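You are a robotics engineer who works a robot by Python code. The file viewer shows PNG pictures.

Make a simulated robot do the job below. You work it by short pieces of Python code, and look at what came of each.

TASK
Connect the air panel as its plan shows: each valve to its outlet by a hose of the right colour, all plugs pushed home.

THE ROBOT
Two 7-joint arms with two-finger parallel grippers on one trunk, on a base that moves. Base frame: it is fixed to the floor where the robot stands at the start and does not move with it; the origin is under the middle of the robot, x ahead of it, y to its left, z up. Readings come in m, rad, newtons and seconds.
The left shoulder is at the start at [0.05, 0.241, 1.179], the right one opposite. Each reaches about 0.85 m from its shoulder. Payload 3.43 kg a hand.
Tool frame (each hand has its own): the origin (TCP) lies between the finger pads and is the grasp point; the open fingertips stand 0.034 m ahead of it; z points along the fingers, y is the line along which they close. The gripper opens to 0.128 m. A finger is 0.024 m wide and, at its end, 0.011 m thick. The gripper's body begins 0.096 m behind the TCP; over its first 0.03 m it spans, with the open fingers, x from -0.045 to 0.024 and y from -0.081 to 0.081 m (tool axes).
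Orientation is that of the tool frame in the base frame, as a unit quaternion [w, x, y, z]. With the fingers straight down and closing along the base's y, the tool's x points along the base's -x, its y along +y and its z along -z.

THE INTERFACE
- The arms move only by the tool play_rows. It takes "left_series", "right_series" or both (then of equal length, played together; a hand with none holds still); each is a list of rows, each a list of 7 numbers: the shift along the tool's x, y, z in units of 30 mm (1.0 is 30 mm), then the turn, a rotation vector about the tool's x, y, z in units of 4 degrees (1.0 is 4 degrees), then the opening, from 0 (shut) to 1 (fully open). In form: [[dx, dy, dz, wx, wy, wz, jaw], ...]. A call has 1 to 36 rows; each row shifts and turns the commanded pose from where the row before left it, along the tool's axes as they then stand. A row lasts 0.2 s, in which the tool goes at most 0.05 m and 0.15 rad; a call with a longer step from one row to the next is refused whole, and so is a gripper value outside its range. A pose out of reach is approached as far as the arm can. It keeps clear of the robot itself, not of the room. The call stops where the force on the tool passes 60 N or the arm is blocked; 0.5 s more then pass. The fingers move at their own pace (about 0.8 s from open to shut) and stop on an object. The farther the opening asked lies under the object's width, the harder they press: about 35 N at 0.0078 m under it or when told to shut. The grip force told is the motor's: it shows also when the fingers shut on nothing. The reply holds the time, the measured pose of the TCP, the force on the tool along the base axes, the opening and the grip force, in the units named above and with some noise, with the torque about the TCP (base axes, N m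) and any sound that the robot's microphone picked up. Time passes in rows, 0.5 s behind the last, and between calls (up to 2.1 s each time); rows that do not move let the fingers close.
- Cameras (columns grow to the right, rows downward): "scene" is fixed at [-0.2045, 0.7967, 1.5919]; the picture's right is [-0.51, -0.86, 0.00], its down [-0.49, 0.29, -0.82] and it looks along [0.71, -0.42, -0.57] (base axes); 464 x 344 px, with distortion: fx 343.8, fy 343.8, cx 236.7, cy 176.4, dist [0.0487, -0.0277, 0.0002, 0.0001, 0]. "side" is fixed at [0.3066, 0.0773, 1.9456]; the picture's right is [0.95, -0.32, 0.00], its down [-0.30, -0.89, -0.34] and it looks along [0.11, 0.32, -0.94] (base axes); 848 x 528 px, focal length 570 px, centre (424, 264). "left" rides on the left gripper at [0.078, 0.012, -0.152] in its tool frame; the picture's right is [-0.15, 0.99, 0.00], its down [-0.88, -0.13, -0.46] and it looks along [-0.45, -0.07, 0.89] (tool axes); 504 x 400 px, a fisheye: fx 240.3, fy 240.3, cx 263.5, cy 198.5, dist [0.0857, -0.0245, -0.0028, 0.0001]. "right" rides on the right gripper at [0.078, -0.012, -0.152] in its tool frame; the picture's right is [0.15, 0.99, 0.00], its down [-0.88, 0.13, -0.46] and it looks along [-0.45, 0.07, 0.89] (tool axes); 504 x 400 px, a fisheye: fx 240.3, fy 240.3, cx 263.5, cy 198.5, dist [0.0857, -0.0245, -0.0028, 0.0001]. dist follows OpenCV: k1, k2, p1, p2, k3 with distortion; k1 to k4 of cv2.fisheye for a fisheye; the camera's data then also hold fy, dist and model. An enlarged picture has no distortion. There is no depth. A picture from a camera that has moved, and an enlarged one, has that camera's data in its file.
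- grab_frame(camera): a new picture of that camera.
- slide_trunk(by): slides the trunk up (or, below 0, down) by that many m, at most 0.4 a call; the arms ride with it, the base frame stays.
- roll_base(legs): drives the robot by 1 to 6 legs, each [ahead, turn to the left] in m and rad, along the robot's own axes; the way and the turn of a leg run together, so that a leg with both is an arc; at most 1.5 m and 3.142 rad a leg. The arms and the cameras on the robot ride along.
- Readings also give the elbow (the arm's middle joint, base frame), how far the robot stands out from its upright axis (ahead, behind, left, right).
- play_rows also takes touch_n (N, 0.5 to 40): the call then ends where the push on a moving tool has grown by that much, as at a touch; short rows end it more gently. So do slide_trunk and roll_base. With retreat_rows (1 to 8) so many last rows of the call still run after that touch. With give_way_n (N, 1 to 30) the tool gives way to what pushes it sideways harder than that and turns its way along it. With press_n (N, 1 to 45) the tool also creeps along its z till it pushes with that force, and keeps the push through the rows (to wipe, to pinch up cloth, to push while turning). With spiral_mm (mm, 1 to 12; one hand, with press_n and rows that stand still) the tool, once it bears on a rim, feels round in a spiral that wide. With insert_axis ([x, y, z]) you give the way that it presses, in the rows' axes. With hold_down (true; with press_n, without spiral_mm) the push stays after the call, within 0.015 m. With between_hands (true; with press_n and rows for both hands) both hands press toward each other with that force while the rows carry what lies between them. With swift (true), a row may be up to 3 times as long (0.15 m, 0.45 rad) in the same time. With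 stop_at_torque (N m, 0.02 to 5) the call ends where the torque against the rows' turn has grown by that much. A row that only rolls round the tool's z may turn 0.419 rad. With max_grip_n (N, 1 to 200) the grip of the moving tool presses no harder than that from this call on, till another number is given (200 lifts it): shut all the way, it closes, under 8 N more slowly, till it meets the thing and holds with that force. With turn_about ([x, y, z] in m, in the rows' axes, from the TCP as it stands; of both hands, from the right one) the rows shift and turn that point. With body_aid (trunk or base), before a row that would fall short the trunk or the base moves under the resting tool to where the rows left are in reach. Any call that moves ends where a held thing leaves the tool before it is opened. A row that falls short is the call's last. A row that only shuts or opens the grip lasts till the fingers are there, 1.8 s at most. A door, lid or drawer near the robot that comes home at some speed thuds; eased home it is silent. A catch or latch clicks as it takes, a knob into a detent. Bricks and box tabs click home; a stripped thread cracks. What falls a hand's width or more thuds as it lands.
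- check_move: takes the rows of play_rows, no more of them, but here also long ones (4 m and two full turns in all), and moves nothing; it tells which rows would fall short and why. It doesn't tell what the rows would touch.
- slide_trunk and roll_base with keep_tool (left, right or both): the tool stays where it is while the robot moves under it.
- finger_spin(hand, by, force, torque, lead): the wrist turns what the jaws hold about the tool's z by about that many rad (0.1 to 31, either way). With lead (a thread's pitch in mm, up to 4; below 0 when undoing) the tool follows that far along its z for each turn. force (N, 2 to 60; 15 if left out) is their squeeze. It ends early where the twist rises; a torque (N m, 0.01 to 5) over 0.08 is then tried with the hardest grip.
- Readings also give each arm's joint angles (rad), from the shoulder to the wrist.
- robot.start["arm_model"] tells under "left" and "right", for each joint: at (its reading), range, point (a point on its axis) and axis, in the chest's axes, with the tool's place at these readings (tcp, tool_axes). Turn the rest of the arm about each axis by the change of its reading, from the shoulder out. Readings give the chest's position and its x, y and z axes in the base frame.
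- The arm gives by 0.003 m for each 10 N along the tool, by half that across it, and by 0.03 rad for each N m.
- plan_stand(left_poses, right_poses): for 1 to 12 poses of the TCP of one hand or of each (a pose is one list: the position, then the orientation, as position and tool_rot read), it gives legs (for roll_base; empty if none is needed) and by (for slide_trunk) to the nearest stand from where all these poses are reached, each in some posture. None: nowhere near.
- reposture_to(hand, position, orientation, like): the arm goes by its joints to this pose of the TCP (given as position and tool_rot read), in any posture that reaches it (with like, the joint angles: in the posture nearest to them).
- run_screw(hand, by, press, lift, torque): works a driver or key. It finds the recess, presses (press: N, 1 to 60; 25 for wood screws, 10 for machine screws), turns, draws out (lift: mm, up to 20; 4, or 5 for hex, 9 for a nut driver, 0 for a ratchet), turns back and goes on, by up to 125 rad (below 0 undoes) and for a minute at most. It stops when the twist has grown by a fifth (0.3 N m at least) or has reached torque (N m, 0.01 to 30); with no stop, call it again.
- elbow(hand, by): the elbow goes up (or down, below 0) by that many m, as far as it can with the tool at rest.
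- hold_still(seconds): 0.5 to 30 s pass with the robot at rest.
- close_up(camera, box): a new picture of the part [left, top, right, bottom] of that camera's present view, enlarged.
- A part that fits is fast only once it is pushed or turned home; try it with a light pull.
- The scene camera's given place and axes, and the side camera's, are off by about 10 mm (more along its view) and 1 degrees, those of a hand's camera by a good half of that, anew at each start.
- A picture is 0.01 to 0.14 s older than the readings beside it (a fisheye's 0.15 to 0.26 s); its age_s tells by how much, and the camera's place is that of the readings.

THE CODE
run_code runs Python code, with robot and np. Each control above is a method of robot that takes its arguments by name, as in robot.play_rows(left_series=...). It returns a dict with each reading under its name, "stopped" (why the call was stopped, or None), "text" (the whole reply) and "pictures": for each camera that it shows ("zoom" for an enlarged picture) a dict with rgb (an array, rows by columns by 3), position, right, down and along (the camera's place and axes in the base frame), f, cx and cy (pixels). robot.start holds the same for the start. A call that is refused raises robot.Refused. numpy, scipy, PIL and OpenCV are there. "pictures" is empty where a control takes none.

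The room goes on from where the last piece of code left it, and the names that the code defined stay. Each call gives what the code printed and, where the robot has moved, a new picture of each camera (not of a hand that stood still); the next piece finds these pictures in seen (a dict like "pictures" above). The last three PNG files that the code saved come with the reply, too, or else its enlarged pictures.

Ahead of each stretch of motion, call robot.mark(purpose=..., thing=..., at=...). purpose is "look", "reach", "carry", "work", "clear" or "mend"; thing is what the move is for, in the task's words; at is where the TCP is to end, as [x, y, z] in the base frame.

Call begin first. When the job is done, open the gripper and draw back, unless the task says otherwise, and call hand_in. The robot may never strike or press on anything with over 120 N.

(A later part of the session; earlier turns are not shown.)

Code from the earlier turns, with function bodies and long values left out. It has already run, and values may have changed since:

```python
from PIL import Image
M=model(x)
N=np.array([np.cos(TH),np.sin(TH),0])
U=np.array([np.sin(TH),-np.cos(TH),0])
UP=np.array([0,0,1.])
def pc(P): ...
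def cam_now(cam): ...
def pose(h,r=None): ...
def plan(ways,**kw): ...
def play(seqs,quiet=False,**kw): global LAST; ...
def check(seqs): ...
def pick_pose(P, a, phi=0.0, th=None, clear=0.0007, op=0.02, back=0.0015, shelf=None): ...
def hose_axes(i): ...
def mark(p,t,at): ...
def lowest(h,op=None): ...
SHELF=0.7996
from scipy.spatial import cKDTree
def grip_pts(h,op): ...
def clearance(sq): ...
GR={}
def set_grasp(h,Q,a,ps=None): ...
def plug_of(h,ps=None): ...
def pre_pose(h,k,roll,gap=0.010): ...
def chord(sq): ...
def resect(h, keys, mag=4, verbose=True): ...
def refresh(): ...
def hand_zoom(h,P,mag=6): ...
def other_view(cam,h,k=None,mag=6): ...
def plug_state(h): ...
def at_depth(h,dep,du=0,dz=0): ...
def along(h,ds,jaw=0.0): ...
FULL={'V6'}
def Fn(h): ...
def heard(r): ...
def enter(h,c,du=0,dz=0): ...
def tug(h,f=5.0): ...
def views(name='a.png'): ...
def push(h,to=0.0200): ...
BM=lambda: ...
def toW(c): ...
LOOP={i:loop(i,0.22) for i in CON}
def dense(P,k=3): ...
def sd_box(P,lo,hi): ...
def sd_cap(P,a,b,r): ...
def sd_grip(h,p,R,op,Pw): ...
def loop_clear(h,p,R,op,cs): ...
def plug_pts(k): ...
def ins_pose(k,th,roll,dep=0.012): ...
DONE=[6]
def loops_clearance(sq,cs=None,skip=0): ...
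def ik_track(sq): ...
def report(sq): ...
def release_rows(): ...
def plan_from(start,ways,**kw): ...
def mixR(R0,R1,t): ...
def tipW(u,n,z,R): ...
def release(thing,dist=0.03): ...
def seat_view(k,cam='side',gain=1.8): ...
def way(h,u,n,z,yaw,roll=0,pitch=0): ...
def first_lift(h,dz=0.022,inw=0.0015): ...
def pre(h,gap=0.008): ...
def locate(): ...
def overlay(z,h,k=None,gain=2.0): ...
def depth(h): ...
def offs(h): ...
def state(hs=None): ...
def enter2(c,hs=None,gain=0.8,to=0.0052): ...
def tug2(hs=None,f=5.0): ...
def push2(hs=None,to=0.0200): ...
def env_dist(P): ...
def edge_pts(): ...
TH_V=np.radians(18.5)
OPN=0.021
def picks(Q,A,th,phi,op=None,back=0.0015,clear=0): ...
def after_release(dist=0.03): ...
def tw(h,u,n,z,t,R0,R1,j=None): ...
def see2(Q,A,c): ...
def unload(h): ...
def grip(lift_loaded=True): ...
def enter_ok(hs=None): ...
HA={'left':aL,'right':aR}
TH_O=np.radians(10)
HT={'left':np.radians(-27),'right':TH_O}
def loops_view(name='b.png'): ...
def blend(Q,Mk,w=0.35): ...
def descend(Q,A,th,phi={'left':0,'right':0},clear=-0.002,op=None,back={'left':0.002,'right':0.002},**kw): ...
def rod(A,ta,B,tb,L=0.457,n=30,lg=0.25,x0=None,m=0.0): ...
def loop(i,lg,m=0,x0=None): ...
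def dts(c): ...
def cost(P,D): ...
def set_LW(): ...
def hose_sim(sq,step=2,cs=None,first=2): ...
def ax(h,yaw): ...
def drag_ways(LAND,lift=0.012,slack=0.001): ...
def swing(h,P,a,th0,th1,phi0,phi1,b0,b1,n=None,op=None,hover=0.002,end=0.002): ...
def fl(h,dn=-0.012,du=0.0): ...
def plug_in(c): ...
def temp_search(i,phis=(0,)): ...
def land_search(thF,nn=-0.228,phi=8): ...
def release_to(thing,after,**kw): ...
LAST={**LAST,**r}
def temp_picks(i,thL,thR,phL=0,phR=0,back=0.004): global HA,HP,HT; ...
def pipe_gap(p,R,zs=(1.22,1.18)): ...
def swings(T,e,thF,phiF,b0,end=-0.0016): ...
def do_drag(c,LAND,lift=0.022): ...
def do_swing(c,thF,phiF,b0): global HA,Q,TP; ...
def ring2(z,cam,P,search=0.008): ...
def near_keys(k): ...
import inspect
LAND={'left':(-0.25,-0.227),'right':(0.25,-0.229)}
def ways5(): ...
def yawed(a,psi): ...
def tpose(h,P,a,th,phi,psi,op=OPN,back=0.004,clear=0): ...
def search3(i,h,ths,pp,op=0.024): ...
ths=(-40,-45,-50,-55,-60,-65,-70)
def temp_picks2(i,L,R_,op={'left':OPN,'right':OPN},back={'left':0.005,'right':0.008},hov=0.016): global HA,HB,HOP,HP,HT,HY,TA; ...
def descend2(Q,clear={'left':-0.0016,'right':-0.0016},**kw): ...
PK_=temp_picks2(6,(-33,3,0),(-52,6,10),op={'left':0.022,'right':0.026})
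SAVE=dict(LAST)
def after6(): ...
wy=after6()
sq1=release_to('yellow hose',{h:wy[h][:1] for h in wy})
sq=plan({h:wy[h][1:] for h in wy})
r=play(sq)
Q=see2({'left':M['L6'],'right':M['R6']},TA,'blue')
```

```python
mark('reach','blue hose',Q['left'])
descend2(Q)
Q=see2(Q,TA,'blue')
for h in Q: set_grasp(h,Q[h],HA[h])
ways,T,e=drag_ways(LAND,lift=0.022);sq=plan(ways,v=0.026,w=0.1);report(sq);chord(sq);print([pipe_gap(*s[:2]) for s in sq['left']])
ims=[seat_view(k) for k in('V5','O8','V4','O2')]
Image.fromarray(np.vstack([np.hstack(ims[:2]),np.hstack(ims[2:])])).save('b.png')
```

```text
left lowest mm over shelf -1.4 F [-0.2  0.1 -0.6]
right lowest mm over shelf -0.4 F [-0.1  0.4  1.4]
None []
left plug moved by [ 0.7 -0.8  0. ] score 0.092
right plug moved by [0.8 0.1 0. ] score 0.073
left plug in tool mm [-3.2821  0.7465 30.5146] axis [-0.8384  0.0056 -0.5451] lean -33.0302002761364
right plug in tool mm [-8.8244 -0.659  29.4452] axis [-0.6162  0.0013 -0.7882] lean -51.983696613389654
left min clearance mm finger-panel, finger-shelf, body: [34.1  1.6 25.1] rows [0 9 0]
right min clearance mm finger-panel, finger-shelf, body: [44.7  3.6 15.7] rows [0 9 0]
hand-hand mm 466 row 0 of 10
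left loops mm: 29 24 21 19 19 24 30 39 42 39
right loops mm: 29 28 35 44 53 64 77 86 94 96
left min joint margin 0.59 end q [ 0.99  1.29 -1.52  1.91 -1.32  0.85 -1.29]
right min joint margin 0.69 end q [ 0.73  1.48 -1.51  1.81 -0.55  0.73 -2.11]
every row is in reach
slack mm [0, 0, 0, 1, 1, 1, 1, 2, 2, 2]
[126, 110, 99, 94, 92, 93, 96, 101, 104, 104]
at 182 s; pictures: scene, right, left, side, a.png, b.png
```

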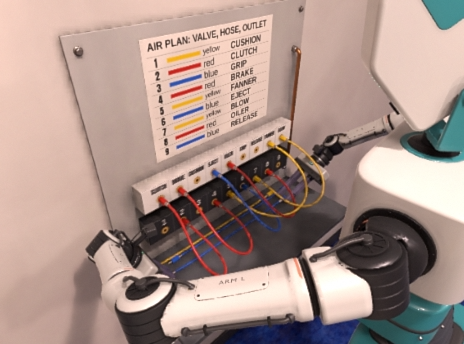

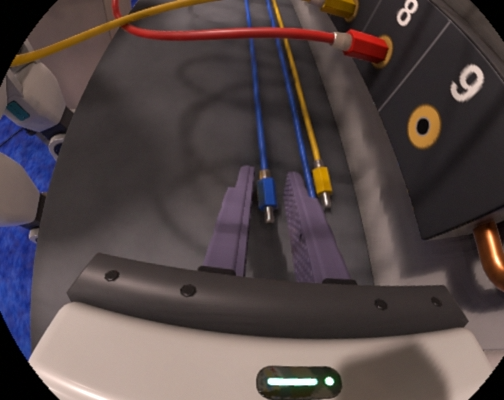

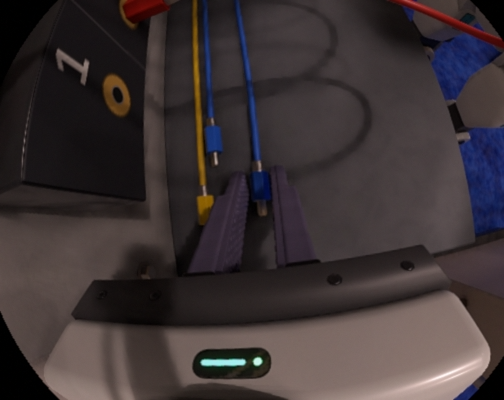

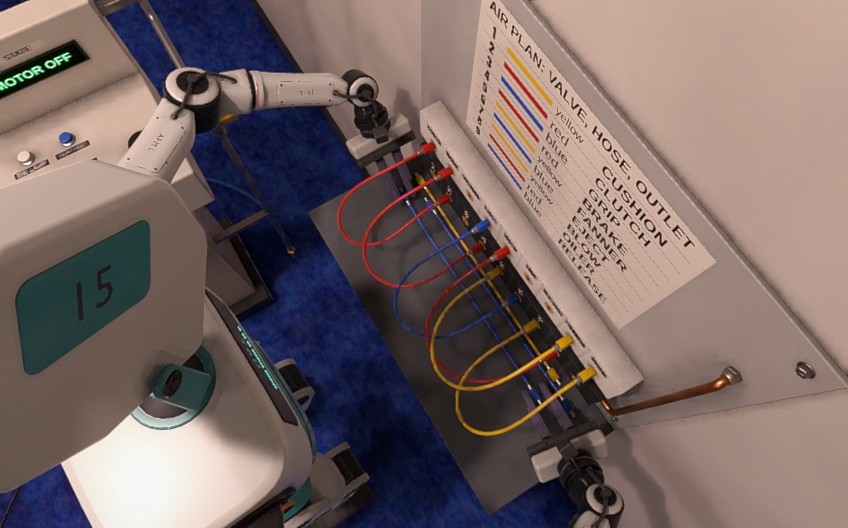

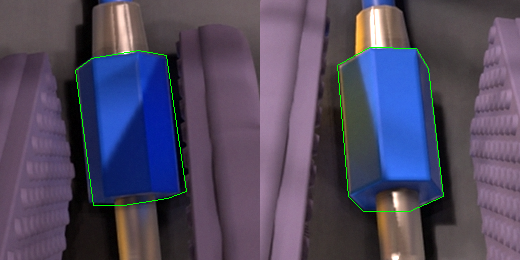

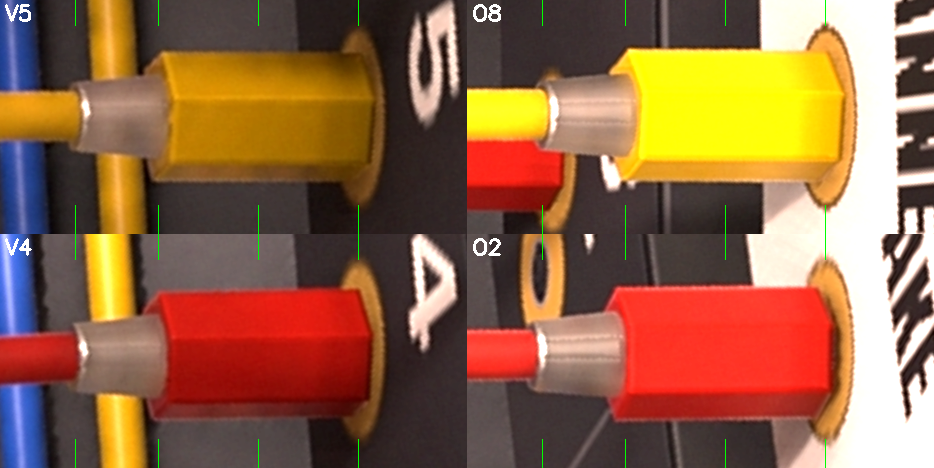

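```python
ks=sorted(FULL);ims=[seat_view(k) for k in ks]
Image.fromarray(np.vstack([np.hstack(ims[i:i+3]) for i in range(0,12,3)])).save('b.png')
```

```text
at 182 s; pictures: b.png
```

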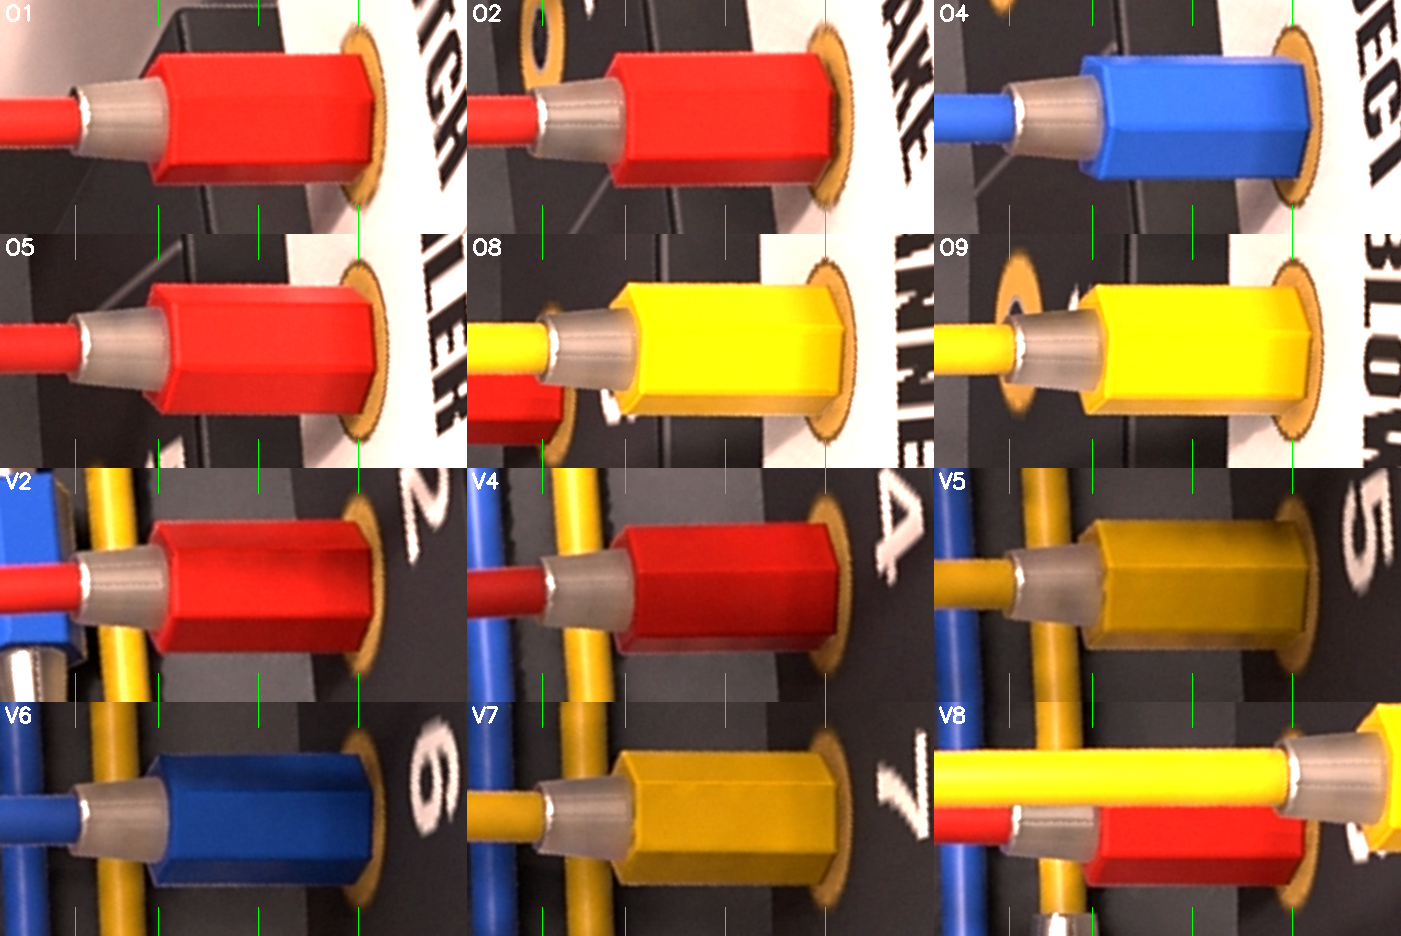

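```python
ok=do_drag('blue',LAND);print(ok)
```

```text
grip [(0.0145, 34.9, array([-1.1, -2.1,  2.9])), (0.0141, 34.9, array([-1.9, -0.4,  0.8]))]
None [] [-0.0217, 0.7792, 1.1784] [1.178, 1.276, -1.751, 1.911, -1.276, 0.789, -1.314]
left lowest -0.6 [-0.2502 -0.2281 -0.1157] [-1.6 -0.3  3.7] 0.0144
right lowest 0.8 [ 0.2499 -0.2311 -0.1158] [ 1.6 -0.2 -1. ] 0.0141
True
at 186 s; pictures: scene, right, left, side, a.png
```

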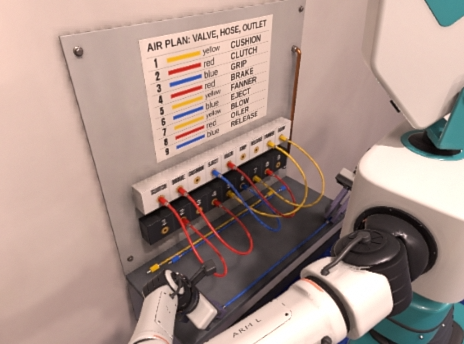

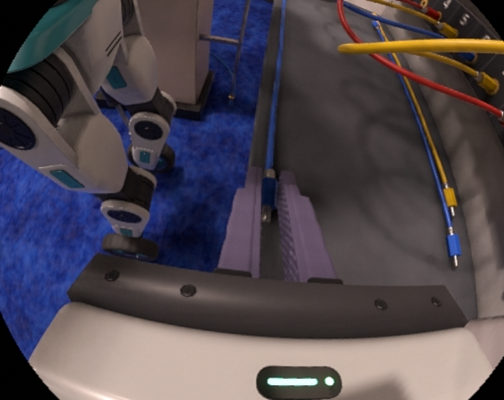

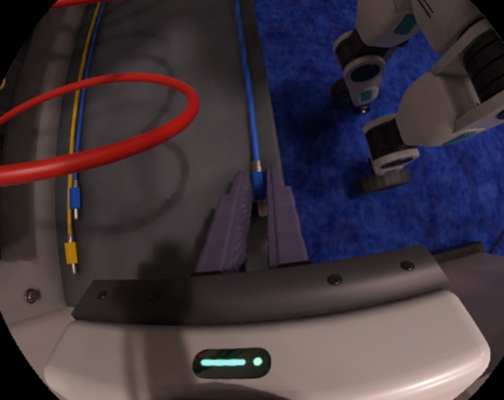

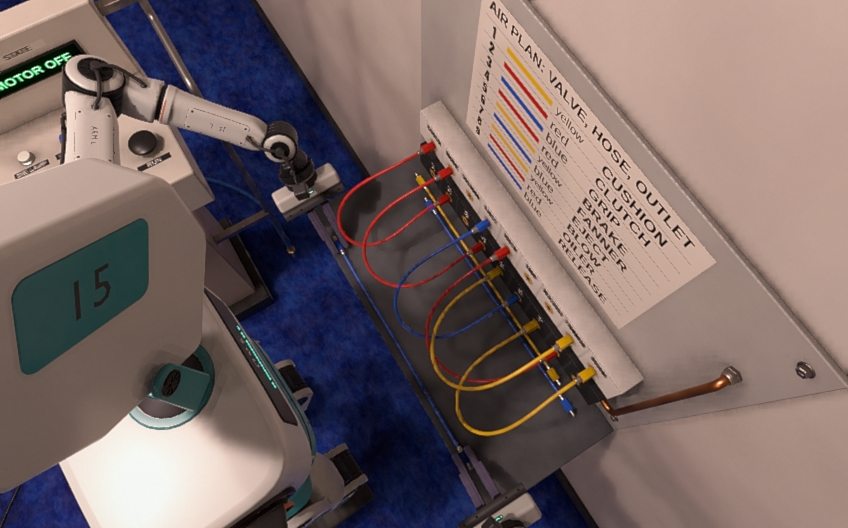

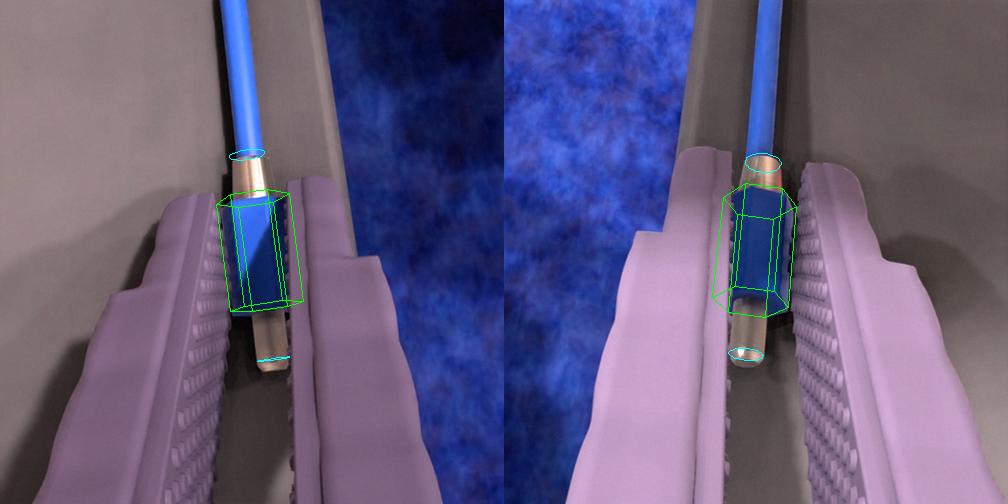

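```python
thF={'left':TH_V,'right':TH_O}
do_swing('blue',thF,{'left':7,'right':7},HB)
```

```text
None []
left lowest -0.2 [0.2 0.3 2.3]
right lowest -0.5 [-0.8  0.9  1.7]
left plug moved by [1.4 0.6 0. ] score 0.114
right plug moved by [ 0.3 -0.8  0. ] score 0.119
left plug in tool mm [-2.0073  1.2252 33.4322] axis [-0.9484 -0.0033  0.3171] lean 18.48477784020069
right plug in tool mm [-3.2939 -1.53   31.2169] axis [-0.9846  0.008   0.1744] lean 10.042174782909466
at 189 s; pictures: scene, right, left, side, a.png
```

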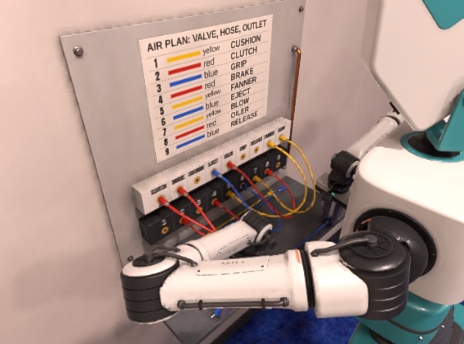

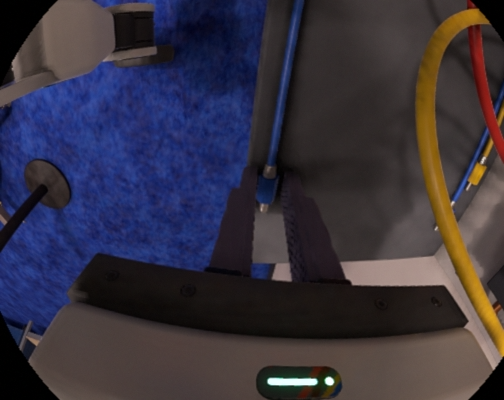

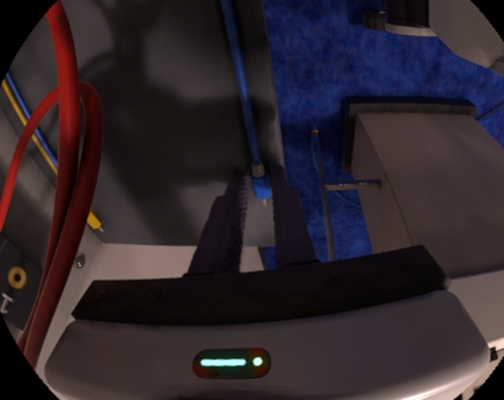

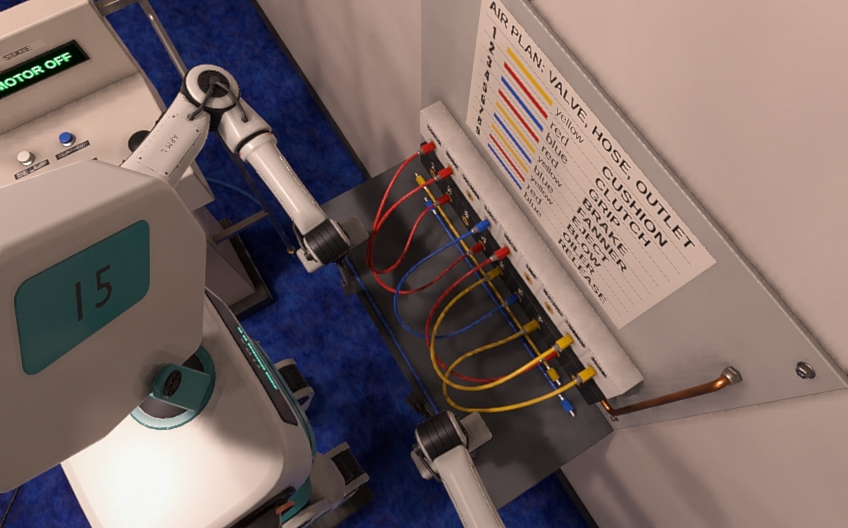

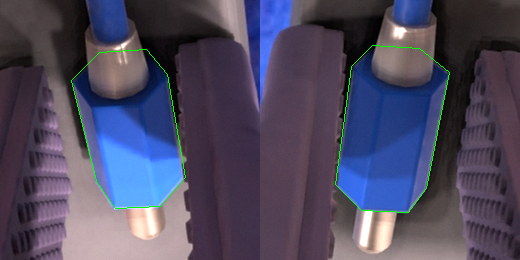

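```python
for h in Q: set_grasp(h,Q[h]+HA[h]*0.0012-UP*0.0005,HA[h])
def roll_search(spec):
  for h,k,rs in spec:
    for ro in rs:
        o=[]
        for gap in(0.008,-0.013):
            p,R=pre_pose(h,k,ro,gap=gap);d,c,pt=loop_clear(h,p,R,0.015,DONE);f_,b_=grip_pts(h,0.015)
            d2=loop_clear(h,p,R,OPN,DONE)[0]
            o.append('%d(%d%s) open %d env %d'%(d*1000,c,pt,d2*1000,1000*min(env_dist(f_@R.T+p).min(),env_dist(b_@R.T+p).min())))
        print(h,k,ro,o)
def hh(kl,rls,kr,rrs):
  for rl in rls:
    o=[]
    for rr in rrs:
        Ws=[]
        for h,k,ro in(('left',kl,rl),('right',kr,rr)):
            p,R=pre_pose(h,k,ro,gap=0.0);f_,b_=grip_pts(h,0.015);Ws.append(np.vstack([f_,b_])@R.T+p)
        o.append(round(cKDTree(Ws[0]).query(Ws[1])[0].min()*1000))
    print(rl,o)
roll_search((('left','V3',range(-12,13,4)),('right','O6',range(0,21,5))));hh('V3',(-4,0,4),'O6',(0,5,10))
for c in (2,4,5): print(c,np.round(LOOP[c][::2]*1000).astype(int).tolist())
```

```text
left plug in tool mm [-2.9883  1.2834 34.2833] axis [-0.9484 -0.0033  0.3171] lean 18.48477784020069
right plug in tool mm [-4.3894 -1.5818 31.9148] axis [-0.9846  0.008   0.1744] lean 10.042174782909466
left V3 -12 ['3(4body) open 3 env 24', '-2(4body) open -2 env 3']
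left V3 -8 ['6(4body) open 6 env 24', '0(4body) open 0 env 3']
left V3 -4 ['10(4body) open 10 env 24', '4(4body) open 4 env 3']
left V3 0 ['14(6body) open 14 env 24', '7(6body) open 7 env 3']
left V3 4 ['10(6body) open 10 env 24', '4(6body) open 4 env 3']
left V3 8 ['7(6body) open 7 env 24', '1(6body) open 1 env 3']
left V3 12 ['5(6body) open 2 env 24', '-1(6body) open -1 env 3']
right O6 0 ['33(8tip) open 30 env 25', '33(8tip) open 30 env 4']
right O6 5 ['33(8tip) open 30 env 25', '33(8tip) open 30 env 4']
right O6 10 ['33(8tip) open 30 env 25', '33(8tip) open 30 env 4']
right O6 15 ['34(8tip) open 31 env 25', '32(8tip) open 30 env 4']
right O6 20 ['34(8tip) open 31 env 25', '33(8tip) open 30 env 4']
-4 [66, 78, 90]
0 [56, 67, 79]
4 [43, 54, 65]
2 [[-180, -34, 0], [-177, -72, -5], [-174, -108, -16], [-177, -145, -25], [-189, -181, -26], [-212, -208, -13], [-238, -216, 12], [-257, -203, 43], [-263, -176, 69], [-260, -143, 87], [-252, -108, 100], [-244, -72, 107], [-240, -34, 110]]
4 [[-60, -34, 0], [-59, -72, -4], [-59, -109, -13], [-67, -145, -21], [-85, -178, -23], [-114, -201, -15], [-146, -208, 3], [-172, -196, 29], [-186, -172, 54], [-190, -141, 76], [-187, -108, 94], [-183, -72, 105], [-180, -34, 110]]
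5 [[0, -34, 0], [1, -72, -3], [6, -109, -10], [20, -144, -16], [44, -173, -18], [76, -192, -11], [111, -197, 3], [141, -188, 25], [162, -167, 48], [174, -139, 71], [179, -107, 91], [180, -72, 104], [180, -34, 110]]
at 189 s; pictures: none, as the robot has not moved
```

```python
tg={'left':('V3',0),'right':('O6',5)}
def ways3():
    return {'left':[fl('left'),way('left',-0.246,-0.25,-0.045,10,-4),way('left',-0.235,-0.232,0.07,32,8),way('left',-0.175,-0.145,0.155,65,6),way('left',-0.122,-0.085,0.135,88,1),way('left',-0.12,-0.064,0.04,90,0),pre('left')],
      'right':[fl('right'),way('right',0.246,-0.25,-0.045,10,3),way('right',0.22,-0.235,0.07,32,-6),way('right',0.155,-0.15,0.16,65,-2),way('right',0.075,-0.085,0.172,88,4),way('right',0.062,-0.055,0.125,90,5),pre('right')]}
sq=plan(ways3());print(len(sq['left']));report(sq);chord(sq);hose_sim(sq,2)
print([pipe_gap(*s[:2]) for s in sq['left']])
```

```text
21
left min clearance mm finger-panel, finger-shelf, body: [24.5  8.5 32.6] rows [20  0 20]
right min clearance mm finger-panel, finger-shelf, body: [25.3  8.1 51.5] rows [20  0 20]
hand-hand mm 60 row 17 of 21
left loops mm: -7(4body) -1(4body) 13 11 8 12 30 46 54 58 63 67 64 58 54 41 33 26 26 20 14
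right loops mm: -13(7body) 4(7body) 23 21 23 19 33 53 62 64 70 77 77 81 93 81 63 48 38 34 33
left min joint margin 0.18 end q [ 1.68  0.46 -1.83  1.69 -1.81  1.23 -1.91]
right min joint margin 0.07 end q [ 1.85  0.49 -1.71  1.59 -1.45  1.41 -1.96]
every row is in reach
slack mm [1, 4, 6, 7, 10, 12, 15, 20, 27, 35, 43, 52, 63, 76, 89, 99, 97, 93, 87, 82, 80]
2: low 31 front -265 near C2 64 [ -6 -45 -45]
4: low 87 front -292 near C2 38 [  7 -38   2]
6: low 144 front -313 near C2 58 [ 32 -34  36]
8: low 188 front -320 near C4 76 [-15 -52  54]
10: low 220 front -312 near C4 83 [ 11 -44  70]
12: low 228 front -299 near C4 80 [ 33 -36  64]
14: low 221 front -284 near C4 77 [ 57 -23  48]
16: low 181 front -259 near C6 48 [-44 -15  14]
18: low 126 front -239 near C4 25 [ 9  2 24]
20: low 105 front -219 near C4 5 [-1 -2  5]
[151, 141, 131, 128, 135, 143, 150, 157, 169, 184, 197, 207, 210, 212, 212, 208, 199, 196, 200, 207, 210]
at 189 s; pictures: scene, side
```

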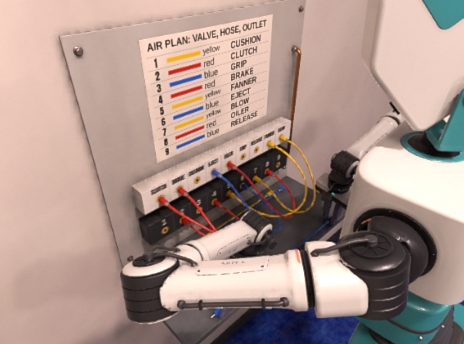

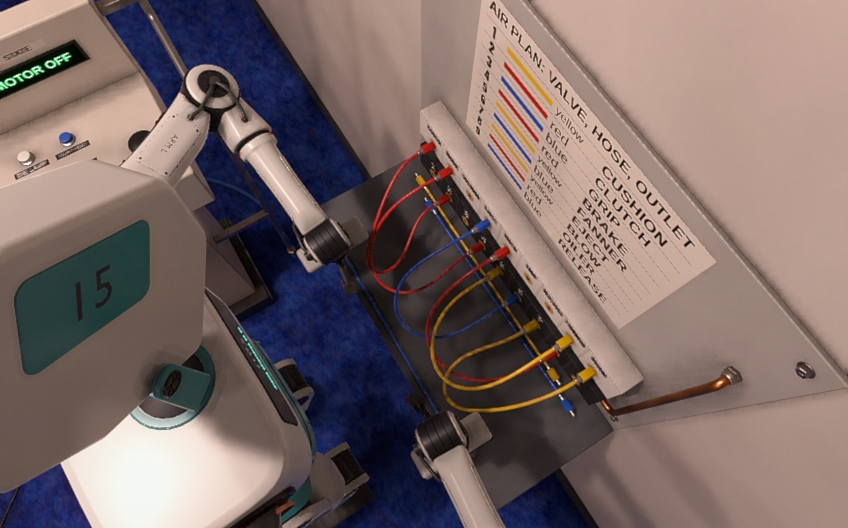

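```python
mark('reach','blue hose',pose('left')[0])
if grip():
    sq=plan(ways3());mark('carry','blue hose',sq['left'][-1][0]);r=play(sq);print(heard(r));refresh();locate();views()
    Image.fromarray(np.hstack([other_view('right','left','V3'),other_view('left','right','O6')])).save('b.png')
```

```text
grip [(0.0144, 34.7, array([-0.5,  0.2,  0.6])), (0.0146, 35.0, array([-1.2, -0.8,  2.8]))]
left rows 21 err mm [-0.9 -1.  -1.9] rot deg [0.18 0.01 0.03]
right rows 21 err mm [-1.6  0.6 -2.8] rot deg [-0.08 -0.06  0.35]
t 194.9 stopped: None
  left pc [-120.8945  -47.6686   29.6202] F(u,n,z) [ 0.2  0.8 -0.1] T [0.02, 0.0, 0.0] open 0.0144 grip 35.5 q [ 1.62  0.47 -1.77  1.7  -1.86  1.27 -1.91]
  right pc [ 61.0307 -42.4447 137.8202] F(u,n,z) [ 0.8  0.3 -1.2] T [-0.04, -0.02, 0.04] open 0.0146 grip 35.0 q [ 1.71  0.49 -1.53  1.6  -1.57  1.52 -1.96]
  > left joints allow a turn about the tool's z of: [1.047, -5.585]
  > right joints allow a turn about the tool's z of: [4.887, -1.047]
[]
left resect ['V3', 'V1', 'V9'] shift mm [-2.1  -0.15  1.63] rot mrad [ 0.5 -0.1  1.7] rms 0.31
left V3 off u -2.0 z -0.1  tip depth -9.5 axis [-0.002  1.     0.004]
right resect ['O6', 'O7', 'O3', 'V9', 'V3'] shift mm [-0.24 -0.14  0.36] rot mrad [ 0.1  0.7 -0.4] rms 0.18
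right O6 off u -2.7 z -2.8  tip depth -8.2 axis [-0.005  1.    -0.001]
at 195 s; pictures: scene, right, left, side, a.png, b.png
```

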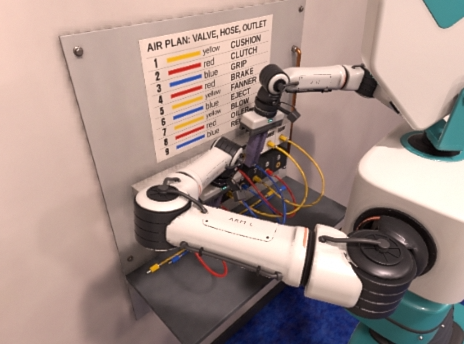

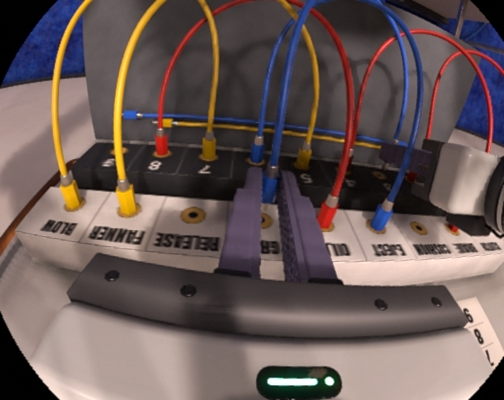

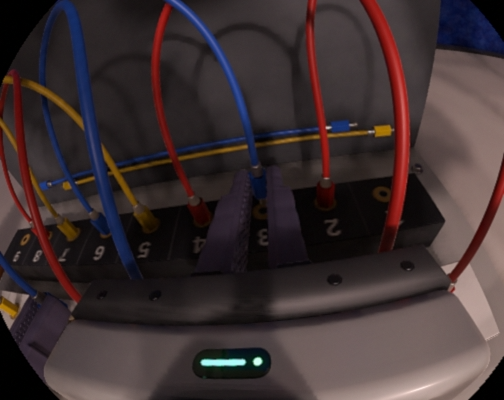

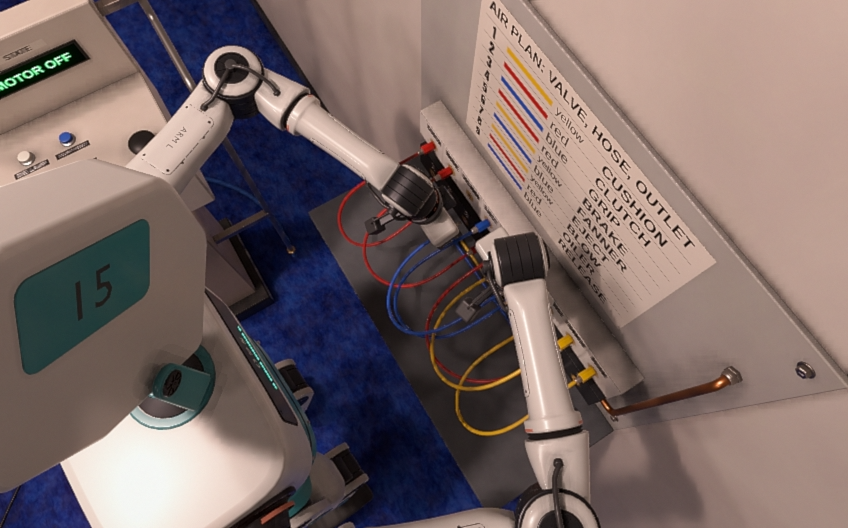

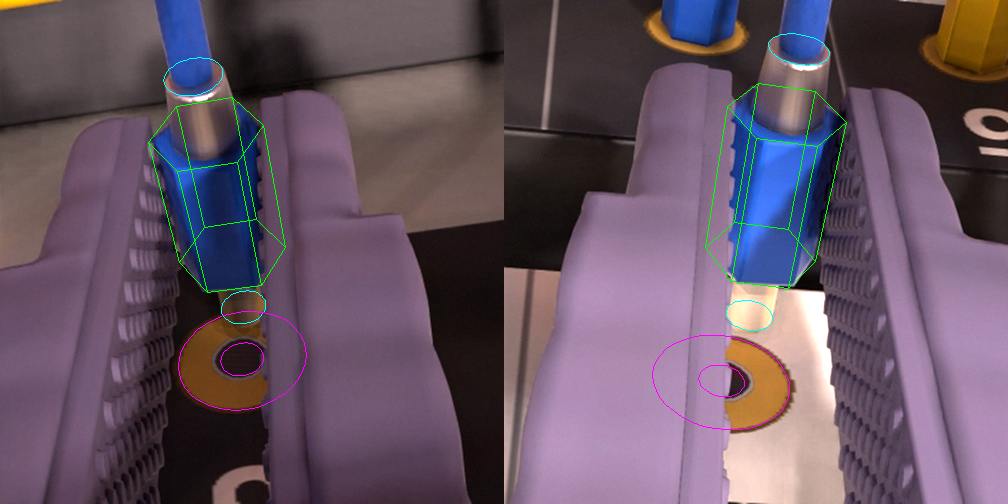

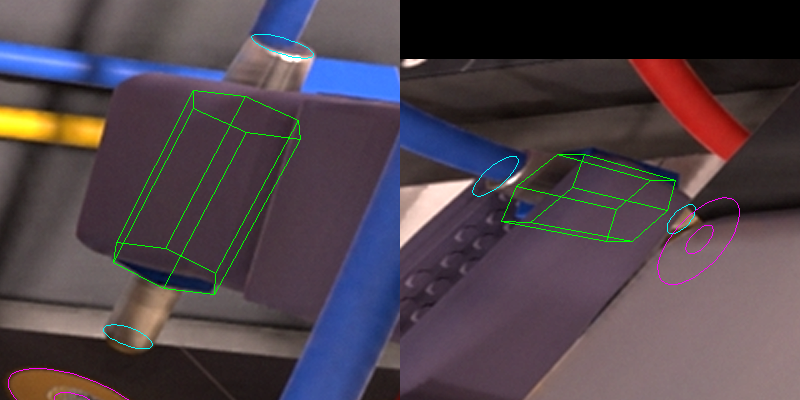

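```python
def plug_in2(c,hs=None,f=6.0):
    enter2(c,hs,gain=0.85,to=0.0056)
    if not enter_ok(hs): return 'not entered'
    hs=hs or list(tg);sq={}
    for h in hs:
        F=Fn(h);d0=depth(h)-min(F[1],0)/1750;lat=U*(F[0]/3000 if abs(F[0])>1.5 else 0)
        sq[h]=[(p+lat,R,j) for p,R,j in along(h,np.arange(1,8)/7*(0.0205-d0))]
    r=play(sq,touch_n=25,quiet=True);print(r['stopped'],heard(r));state(hs)
    if ' '.join(heard(r)).count('snap')<len(hs) or not all(depth(h)>0.0095 for h in hs): return 'no snap'
    return tug2(hs,f=f)
ok=plug_in2('blue');print(ok);views()
```

```text
None []
left V3 off u 0.2 z 0.5  tip depth 4.2 axis [-0.004  1.    -0.003]
    F [-1.7 -4.9  0.7]
right O6 off u -0.2 z 1.0  tip depth 3.3 axis [ 0.003  1.    -0.004]
    F [ 0.2 -3.  -0.3]
None ['heard: snap, snap']
left V3 off u -0.2 z 0.4  tip depth 12.8 axis [-0.002  1.    -0.011]
    F [ 0.1 -9.9  1.1]
right O6 off u 0.1 z 1.1  tip depth 12.9 axis [ 0.     1.    -0.013]
    F [  1.1 -13.4   2.2]
None []
left V3 off u 0.1 z 0.3  tip depth 12.9 axis [-0.002  1.     0.006]
    F [1.3 3.  1.1]
right O6 off u -0.1 z 0.6  tip depth 13.4 axis [0.004 1.    0.011]
    F [-2.3  5.8  0.2]
V3 HOLDS
O6 HOLDS
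True
at 199 s; pictures: scene, right, left, side, a.png
```

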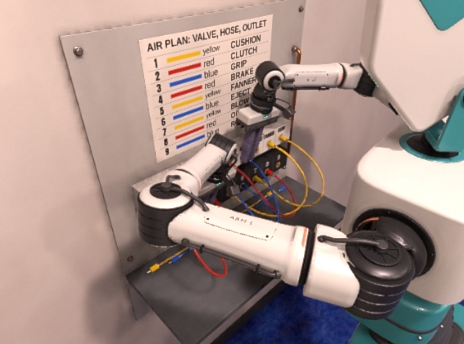

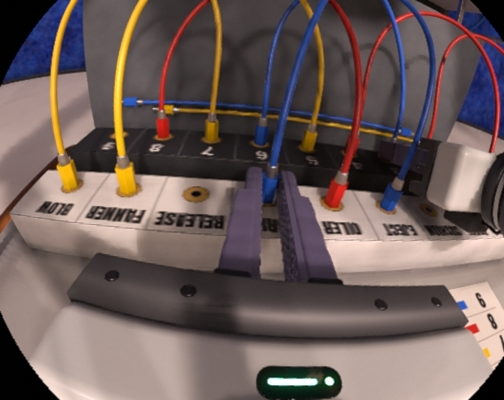

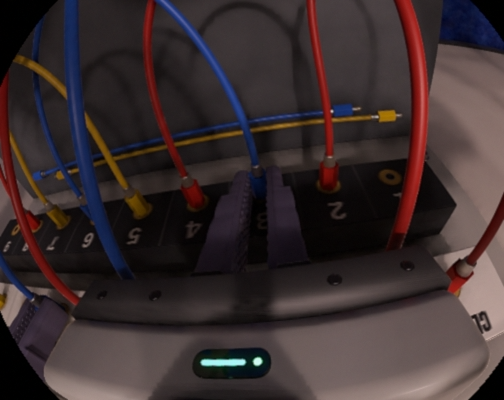

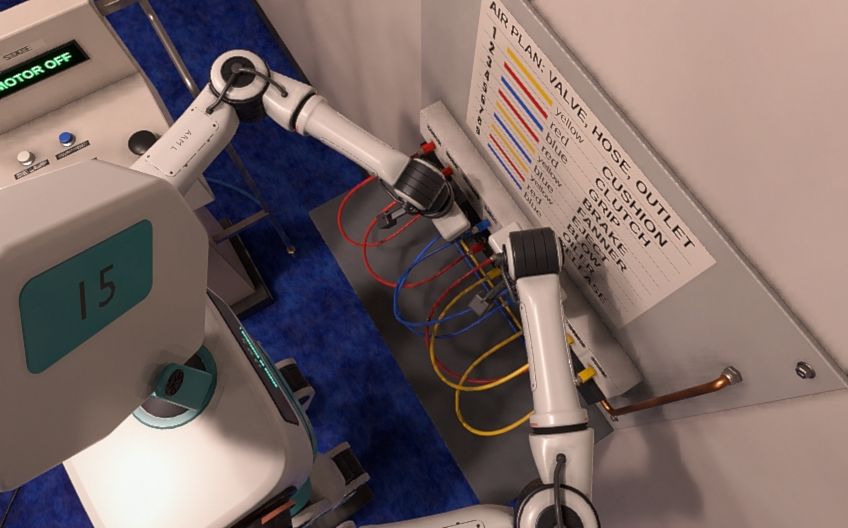

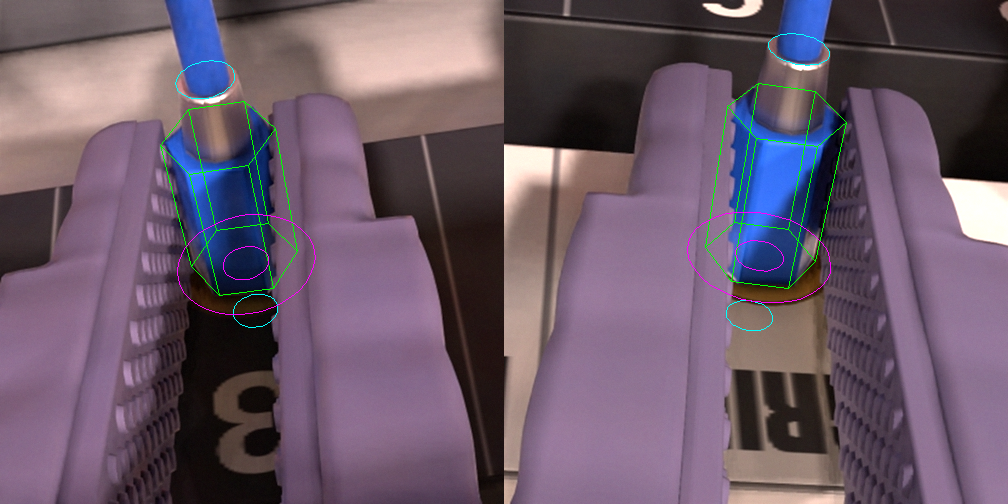

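```python
DONE.append(3)
ims=[seat_view(k) for k in('O1','O2','O4')]
Image.fromarray(np.vstack(ims)).save('b.png')
```

```text
at 199 s; pictures: b.png
```

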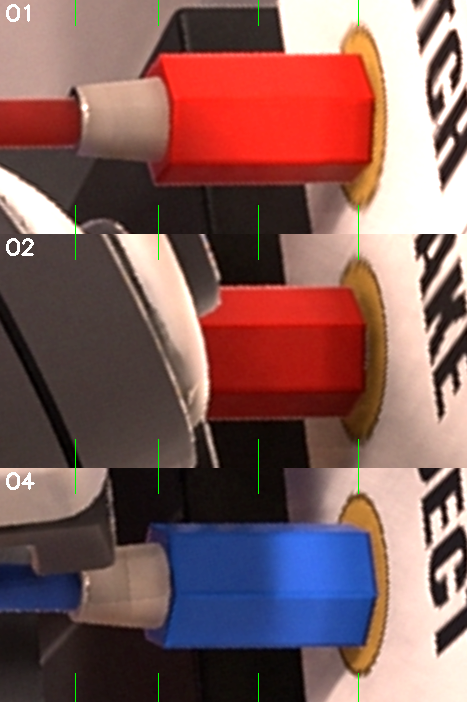

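```python
PK_=temp_picks2(7,(-50,12,10),(-50,7,16),op={'left':0.023,'right':0.027},back={'left':0.008,'right':0.008})
v=pc(cam_now('side')['position'])-pc(M['O2']);print('cam angle',np.degrees(np.arctan2(v[0],v[2])))
pO,RO=ins_pose('O2',10,-4,dep=0.0105)
SAVE=dict(LAST)
def after7():
    (p0,R0)=pose('left')
    wl=[tw('left',-0.121,-0.062,0.13,0.0,R0,RO),tw('left',-0.155,-0.04,0.162,0.6,R0,RO),(pO-RO[:,2]*0.026,RO,0.022)]
    (p0,R0),(p1,R1,j)=pose('right'),PK_['right']
    wr=[tw('right',0.075,-0.05,0.175,0.03,R0,R1),tw('right',0.2,-0.075,0.19,0.3,R0,R1),tw('right',0.31,-0.09,0.15,0.6,R0,R1),tw('right',0.335,-0.08,0.04,0.9,R0,R1),tw('right',0.315,-0.045,-0.062,1,R0,R1,j),PK_['right']]
    return {'left':wl,'right':wr}
wy=after7()
sq1=release_to('blue hose',{'left':wy['left'][:1],'right':wy['right'][:1]});report(sq1)
sq2=plan_from(sq1,{h:wy[h][1:] for h in wy});sq2={h:s[len(sq1[h]):] for h,s in sq2.items()};clearance(sq2);loops_clearance(sq2)
LAST.update(SAVE)
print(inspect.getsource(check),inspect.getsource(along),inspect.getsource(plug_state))
```

```text
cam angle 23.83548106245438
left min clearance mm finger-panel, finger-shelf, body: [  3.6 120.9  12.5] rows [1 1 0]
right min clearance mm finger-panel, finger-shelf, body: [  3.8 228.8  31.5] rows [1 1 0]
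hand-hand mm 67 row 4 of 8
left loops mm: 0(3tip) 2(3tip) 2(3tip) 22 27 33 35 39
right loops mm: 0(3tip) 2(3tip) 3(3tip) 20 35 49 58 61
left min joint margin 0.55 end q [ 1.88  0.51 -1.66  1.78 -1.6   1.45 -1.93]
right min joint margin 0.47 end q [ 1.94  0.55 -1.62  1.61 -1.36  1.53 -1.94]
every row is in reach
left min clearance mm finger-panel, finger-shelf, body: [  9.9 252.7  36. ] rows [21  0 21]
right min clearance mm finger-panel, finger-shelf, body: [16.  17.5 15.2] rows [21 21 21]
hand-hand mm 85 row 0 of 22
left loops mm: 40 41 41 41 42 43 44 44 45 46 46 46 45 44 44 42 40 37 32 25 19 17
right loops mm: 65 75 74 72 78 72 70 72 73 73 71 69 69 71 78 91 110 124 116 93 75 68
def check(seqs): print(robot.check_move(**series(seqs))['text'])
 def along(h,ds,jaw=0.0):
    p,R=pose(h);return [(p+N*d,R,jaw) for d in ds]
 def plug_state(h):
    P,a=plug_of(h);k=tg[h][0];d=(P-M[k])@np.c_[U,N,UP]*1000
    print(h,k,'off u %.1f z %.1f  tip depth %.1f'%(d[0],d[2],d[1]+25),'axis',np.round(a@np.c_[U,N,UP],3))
at 199 s; pictures: scene, side
```

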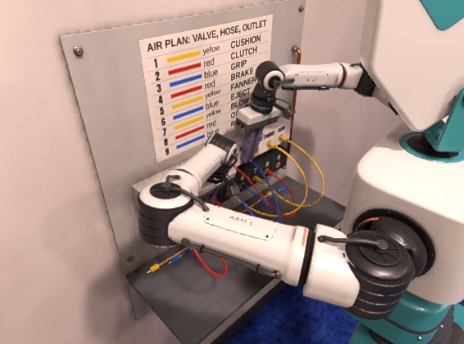

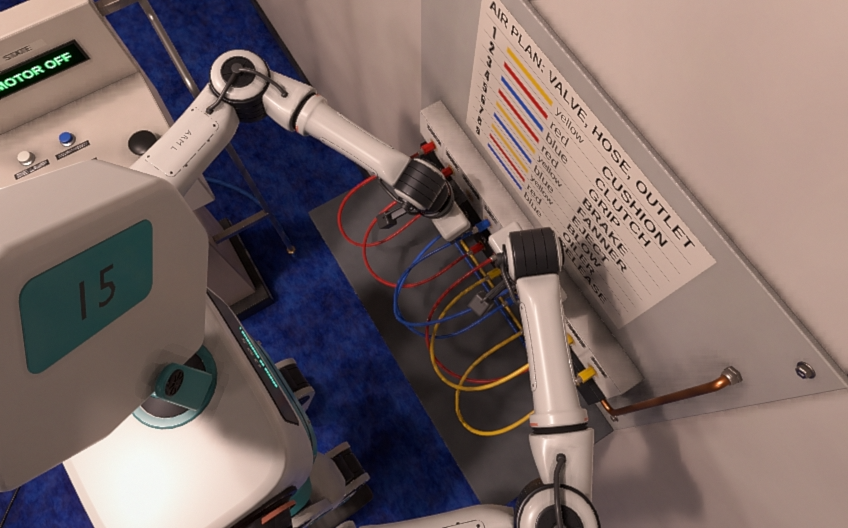

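```python
pO,RO=ins_pose('O2',10,2,dep=0.0100)
wy=after7();wy['left']=[wy['left'][0],wy['left'][1],(pO-RO[:,2]*0.034,RO,0.025),(pO-RO[:,2]*0.012,RO,0.025),(pO,RO,0.025)]
sq1=release_to('blue hose',{'left':wy['left'][:1],'right':wy['right'][:1]})
mark('clear','blue hose',sq1['left'][-1][0]);r=play(sq1,quiet=True);refresh();print(r['stopped'],heard(r))
sq=plan({h:wy[h][1:] for h in wy});report(sq)
```

```text
None []
left min clearance mm finger-panel, finger-shelf, body: [  5.9 230.8  32. ] rows [21 21 21]
right min clearance mm finger-panel, finger-shelf, body: [16.  17.5 15.2] rows [21 21 21]
hand-hand mm 83 row 0 of 22
left loops mm: 41 41 42 44 46 47 46 44 40 36 32 29 26 24 20 15 11 8 5(4tip) 4(4tip) 4(4tip) 4(4tip)
right loops mm: 65 76 74 72 78 72 70 72 73 73 71 69 69 71 78 92 110 125 116 93 75 68
left min joint margin 0.47 end q [ 1.85  0.49 -1.73  1.45 -1.48  1.49 -2.27]
right min joint margin 0.40 end q [ 1.01  1.1  -1.48  1.24 -0.65  0.83 -1.76]
every row is in reach
at 202 s; pictures: scene, right, left, side
```

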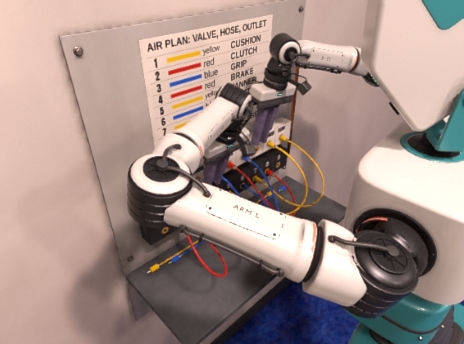

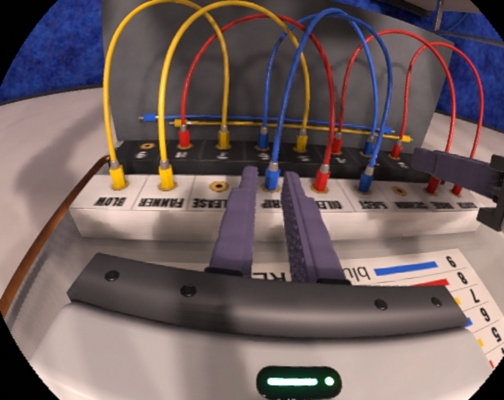

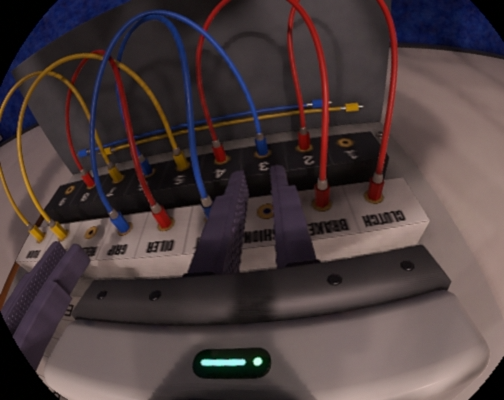

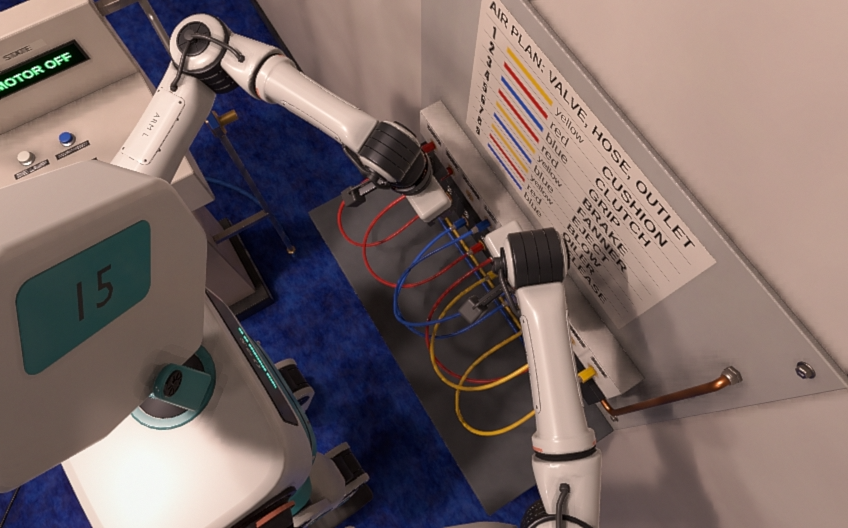

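```python
sl=plan({'left':wy['left'][1:]},v=0.012)['left'];sr=plan({'right':wy['right'][1:]})['right'];print(len(sl),len(sr))
sq={'left':sl+[sl[-1]]*(len(sr)-len(sl)),'right':sr};report(sq)
mark('reach','red hose plug in BRAKE; blue hose',pO);r=play(sq);print(heard(r));refresh()
tg={'left':('O2',2)};resect('left',['O3','V1','V9','O7'])
p,R=pose('left');GR['left']=(R.T@(M['O2']-N*0.0131-p),R.T@N);print(GR['left'])
Image.fromarray(overlay(hand_zoom('left',plug_of('left')[0]+N*0.005),'left','O2')).save('a.png')
```

```text
13 22
left min clearance mm finger-panel, finger-shelf, body: [  5.9 230.8  32. ] rows [12 12 12]
right min clearance mm finger-panel, finger-shelf, body: [16.  17.5 15.2] rows [21 21 21]
hand-hand mm 83 row 0 of 22
left loops mm: 40 41 41 44 46 46 40 33 26 15 7(4tip) 4(4tip) 4(4tip) 4(4tip) 4(4tip) 4(4tip) 4(4tip) 4(4tip) 4(4tip) 4(4tip) 4(4tip) 4(4tip)
right loops mm: 65 76 74 72 78 72 70 72 73 73 71 69 69 71 78 92 110 125 116 93 75 68
left min joint margin 0.46 end q [ 1.84  0.49 -1.73  1.45 -1.49  1.49 -2.27]
right min joint margin 0.40 end q [ 1.01  1.1  -1.48  1.24 -0.65  0.83 -1.76]
every row is in reach
left rows 22 err mm [-1.3  0.2  0.6] rot deg [ 0.05  0.08 -0.26]
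right rows 22 err mm [ 1.4 -0.7  1.4] rot deg [-0.24 -0.29  0.24]
t 206.9 stopped: None
  left pc [-180.1966  -23.4165  142.6202] F(u,n,z) [ 0.6 -0.5  0.2] T [0.02, -0.01, -0.02] open 0.0252 grip 0.1 q [ 1.79  0.5  -1.64  1.45 -1.54  1.54 -2.27]
  right pc [290.5446 -16.8615 -72.4798] F(u,n,z) [ 0.5 -0.4 -0.4] T [0.0, 0.01, -0.02] open 0.0273 grip 0.0 q [ 1.13  1.1  -1.65  1.24 -0.55  0.81 -1.81]
  > left joints allow a turn about the tool's z of: [0.698, -5.236]
  > right joints allow a turn about the tool's z of: [5.236, -1.222]
[]
left resect ['O3', 'V1', 'O7'] shift mm [-0.62  0.24  0.77] rot mrad [-0.9  0.   0.4] rms 0.17
(array([-0.004 , -0.0009,  0.0342]), array([-0.9845,  0.0045,  0.1753]))
at 207 s; pictures: scene, right, left, side, a.png
```

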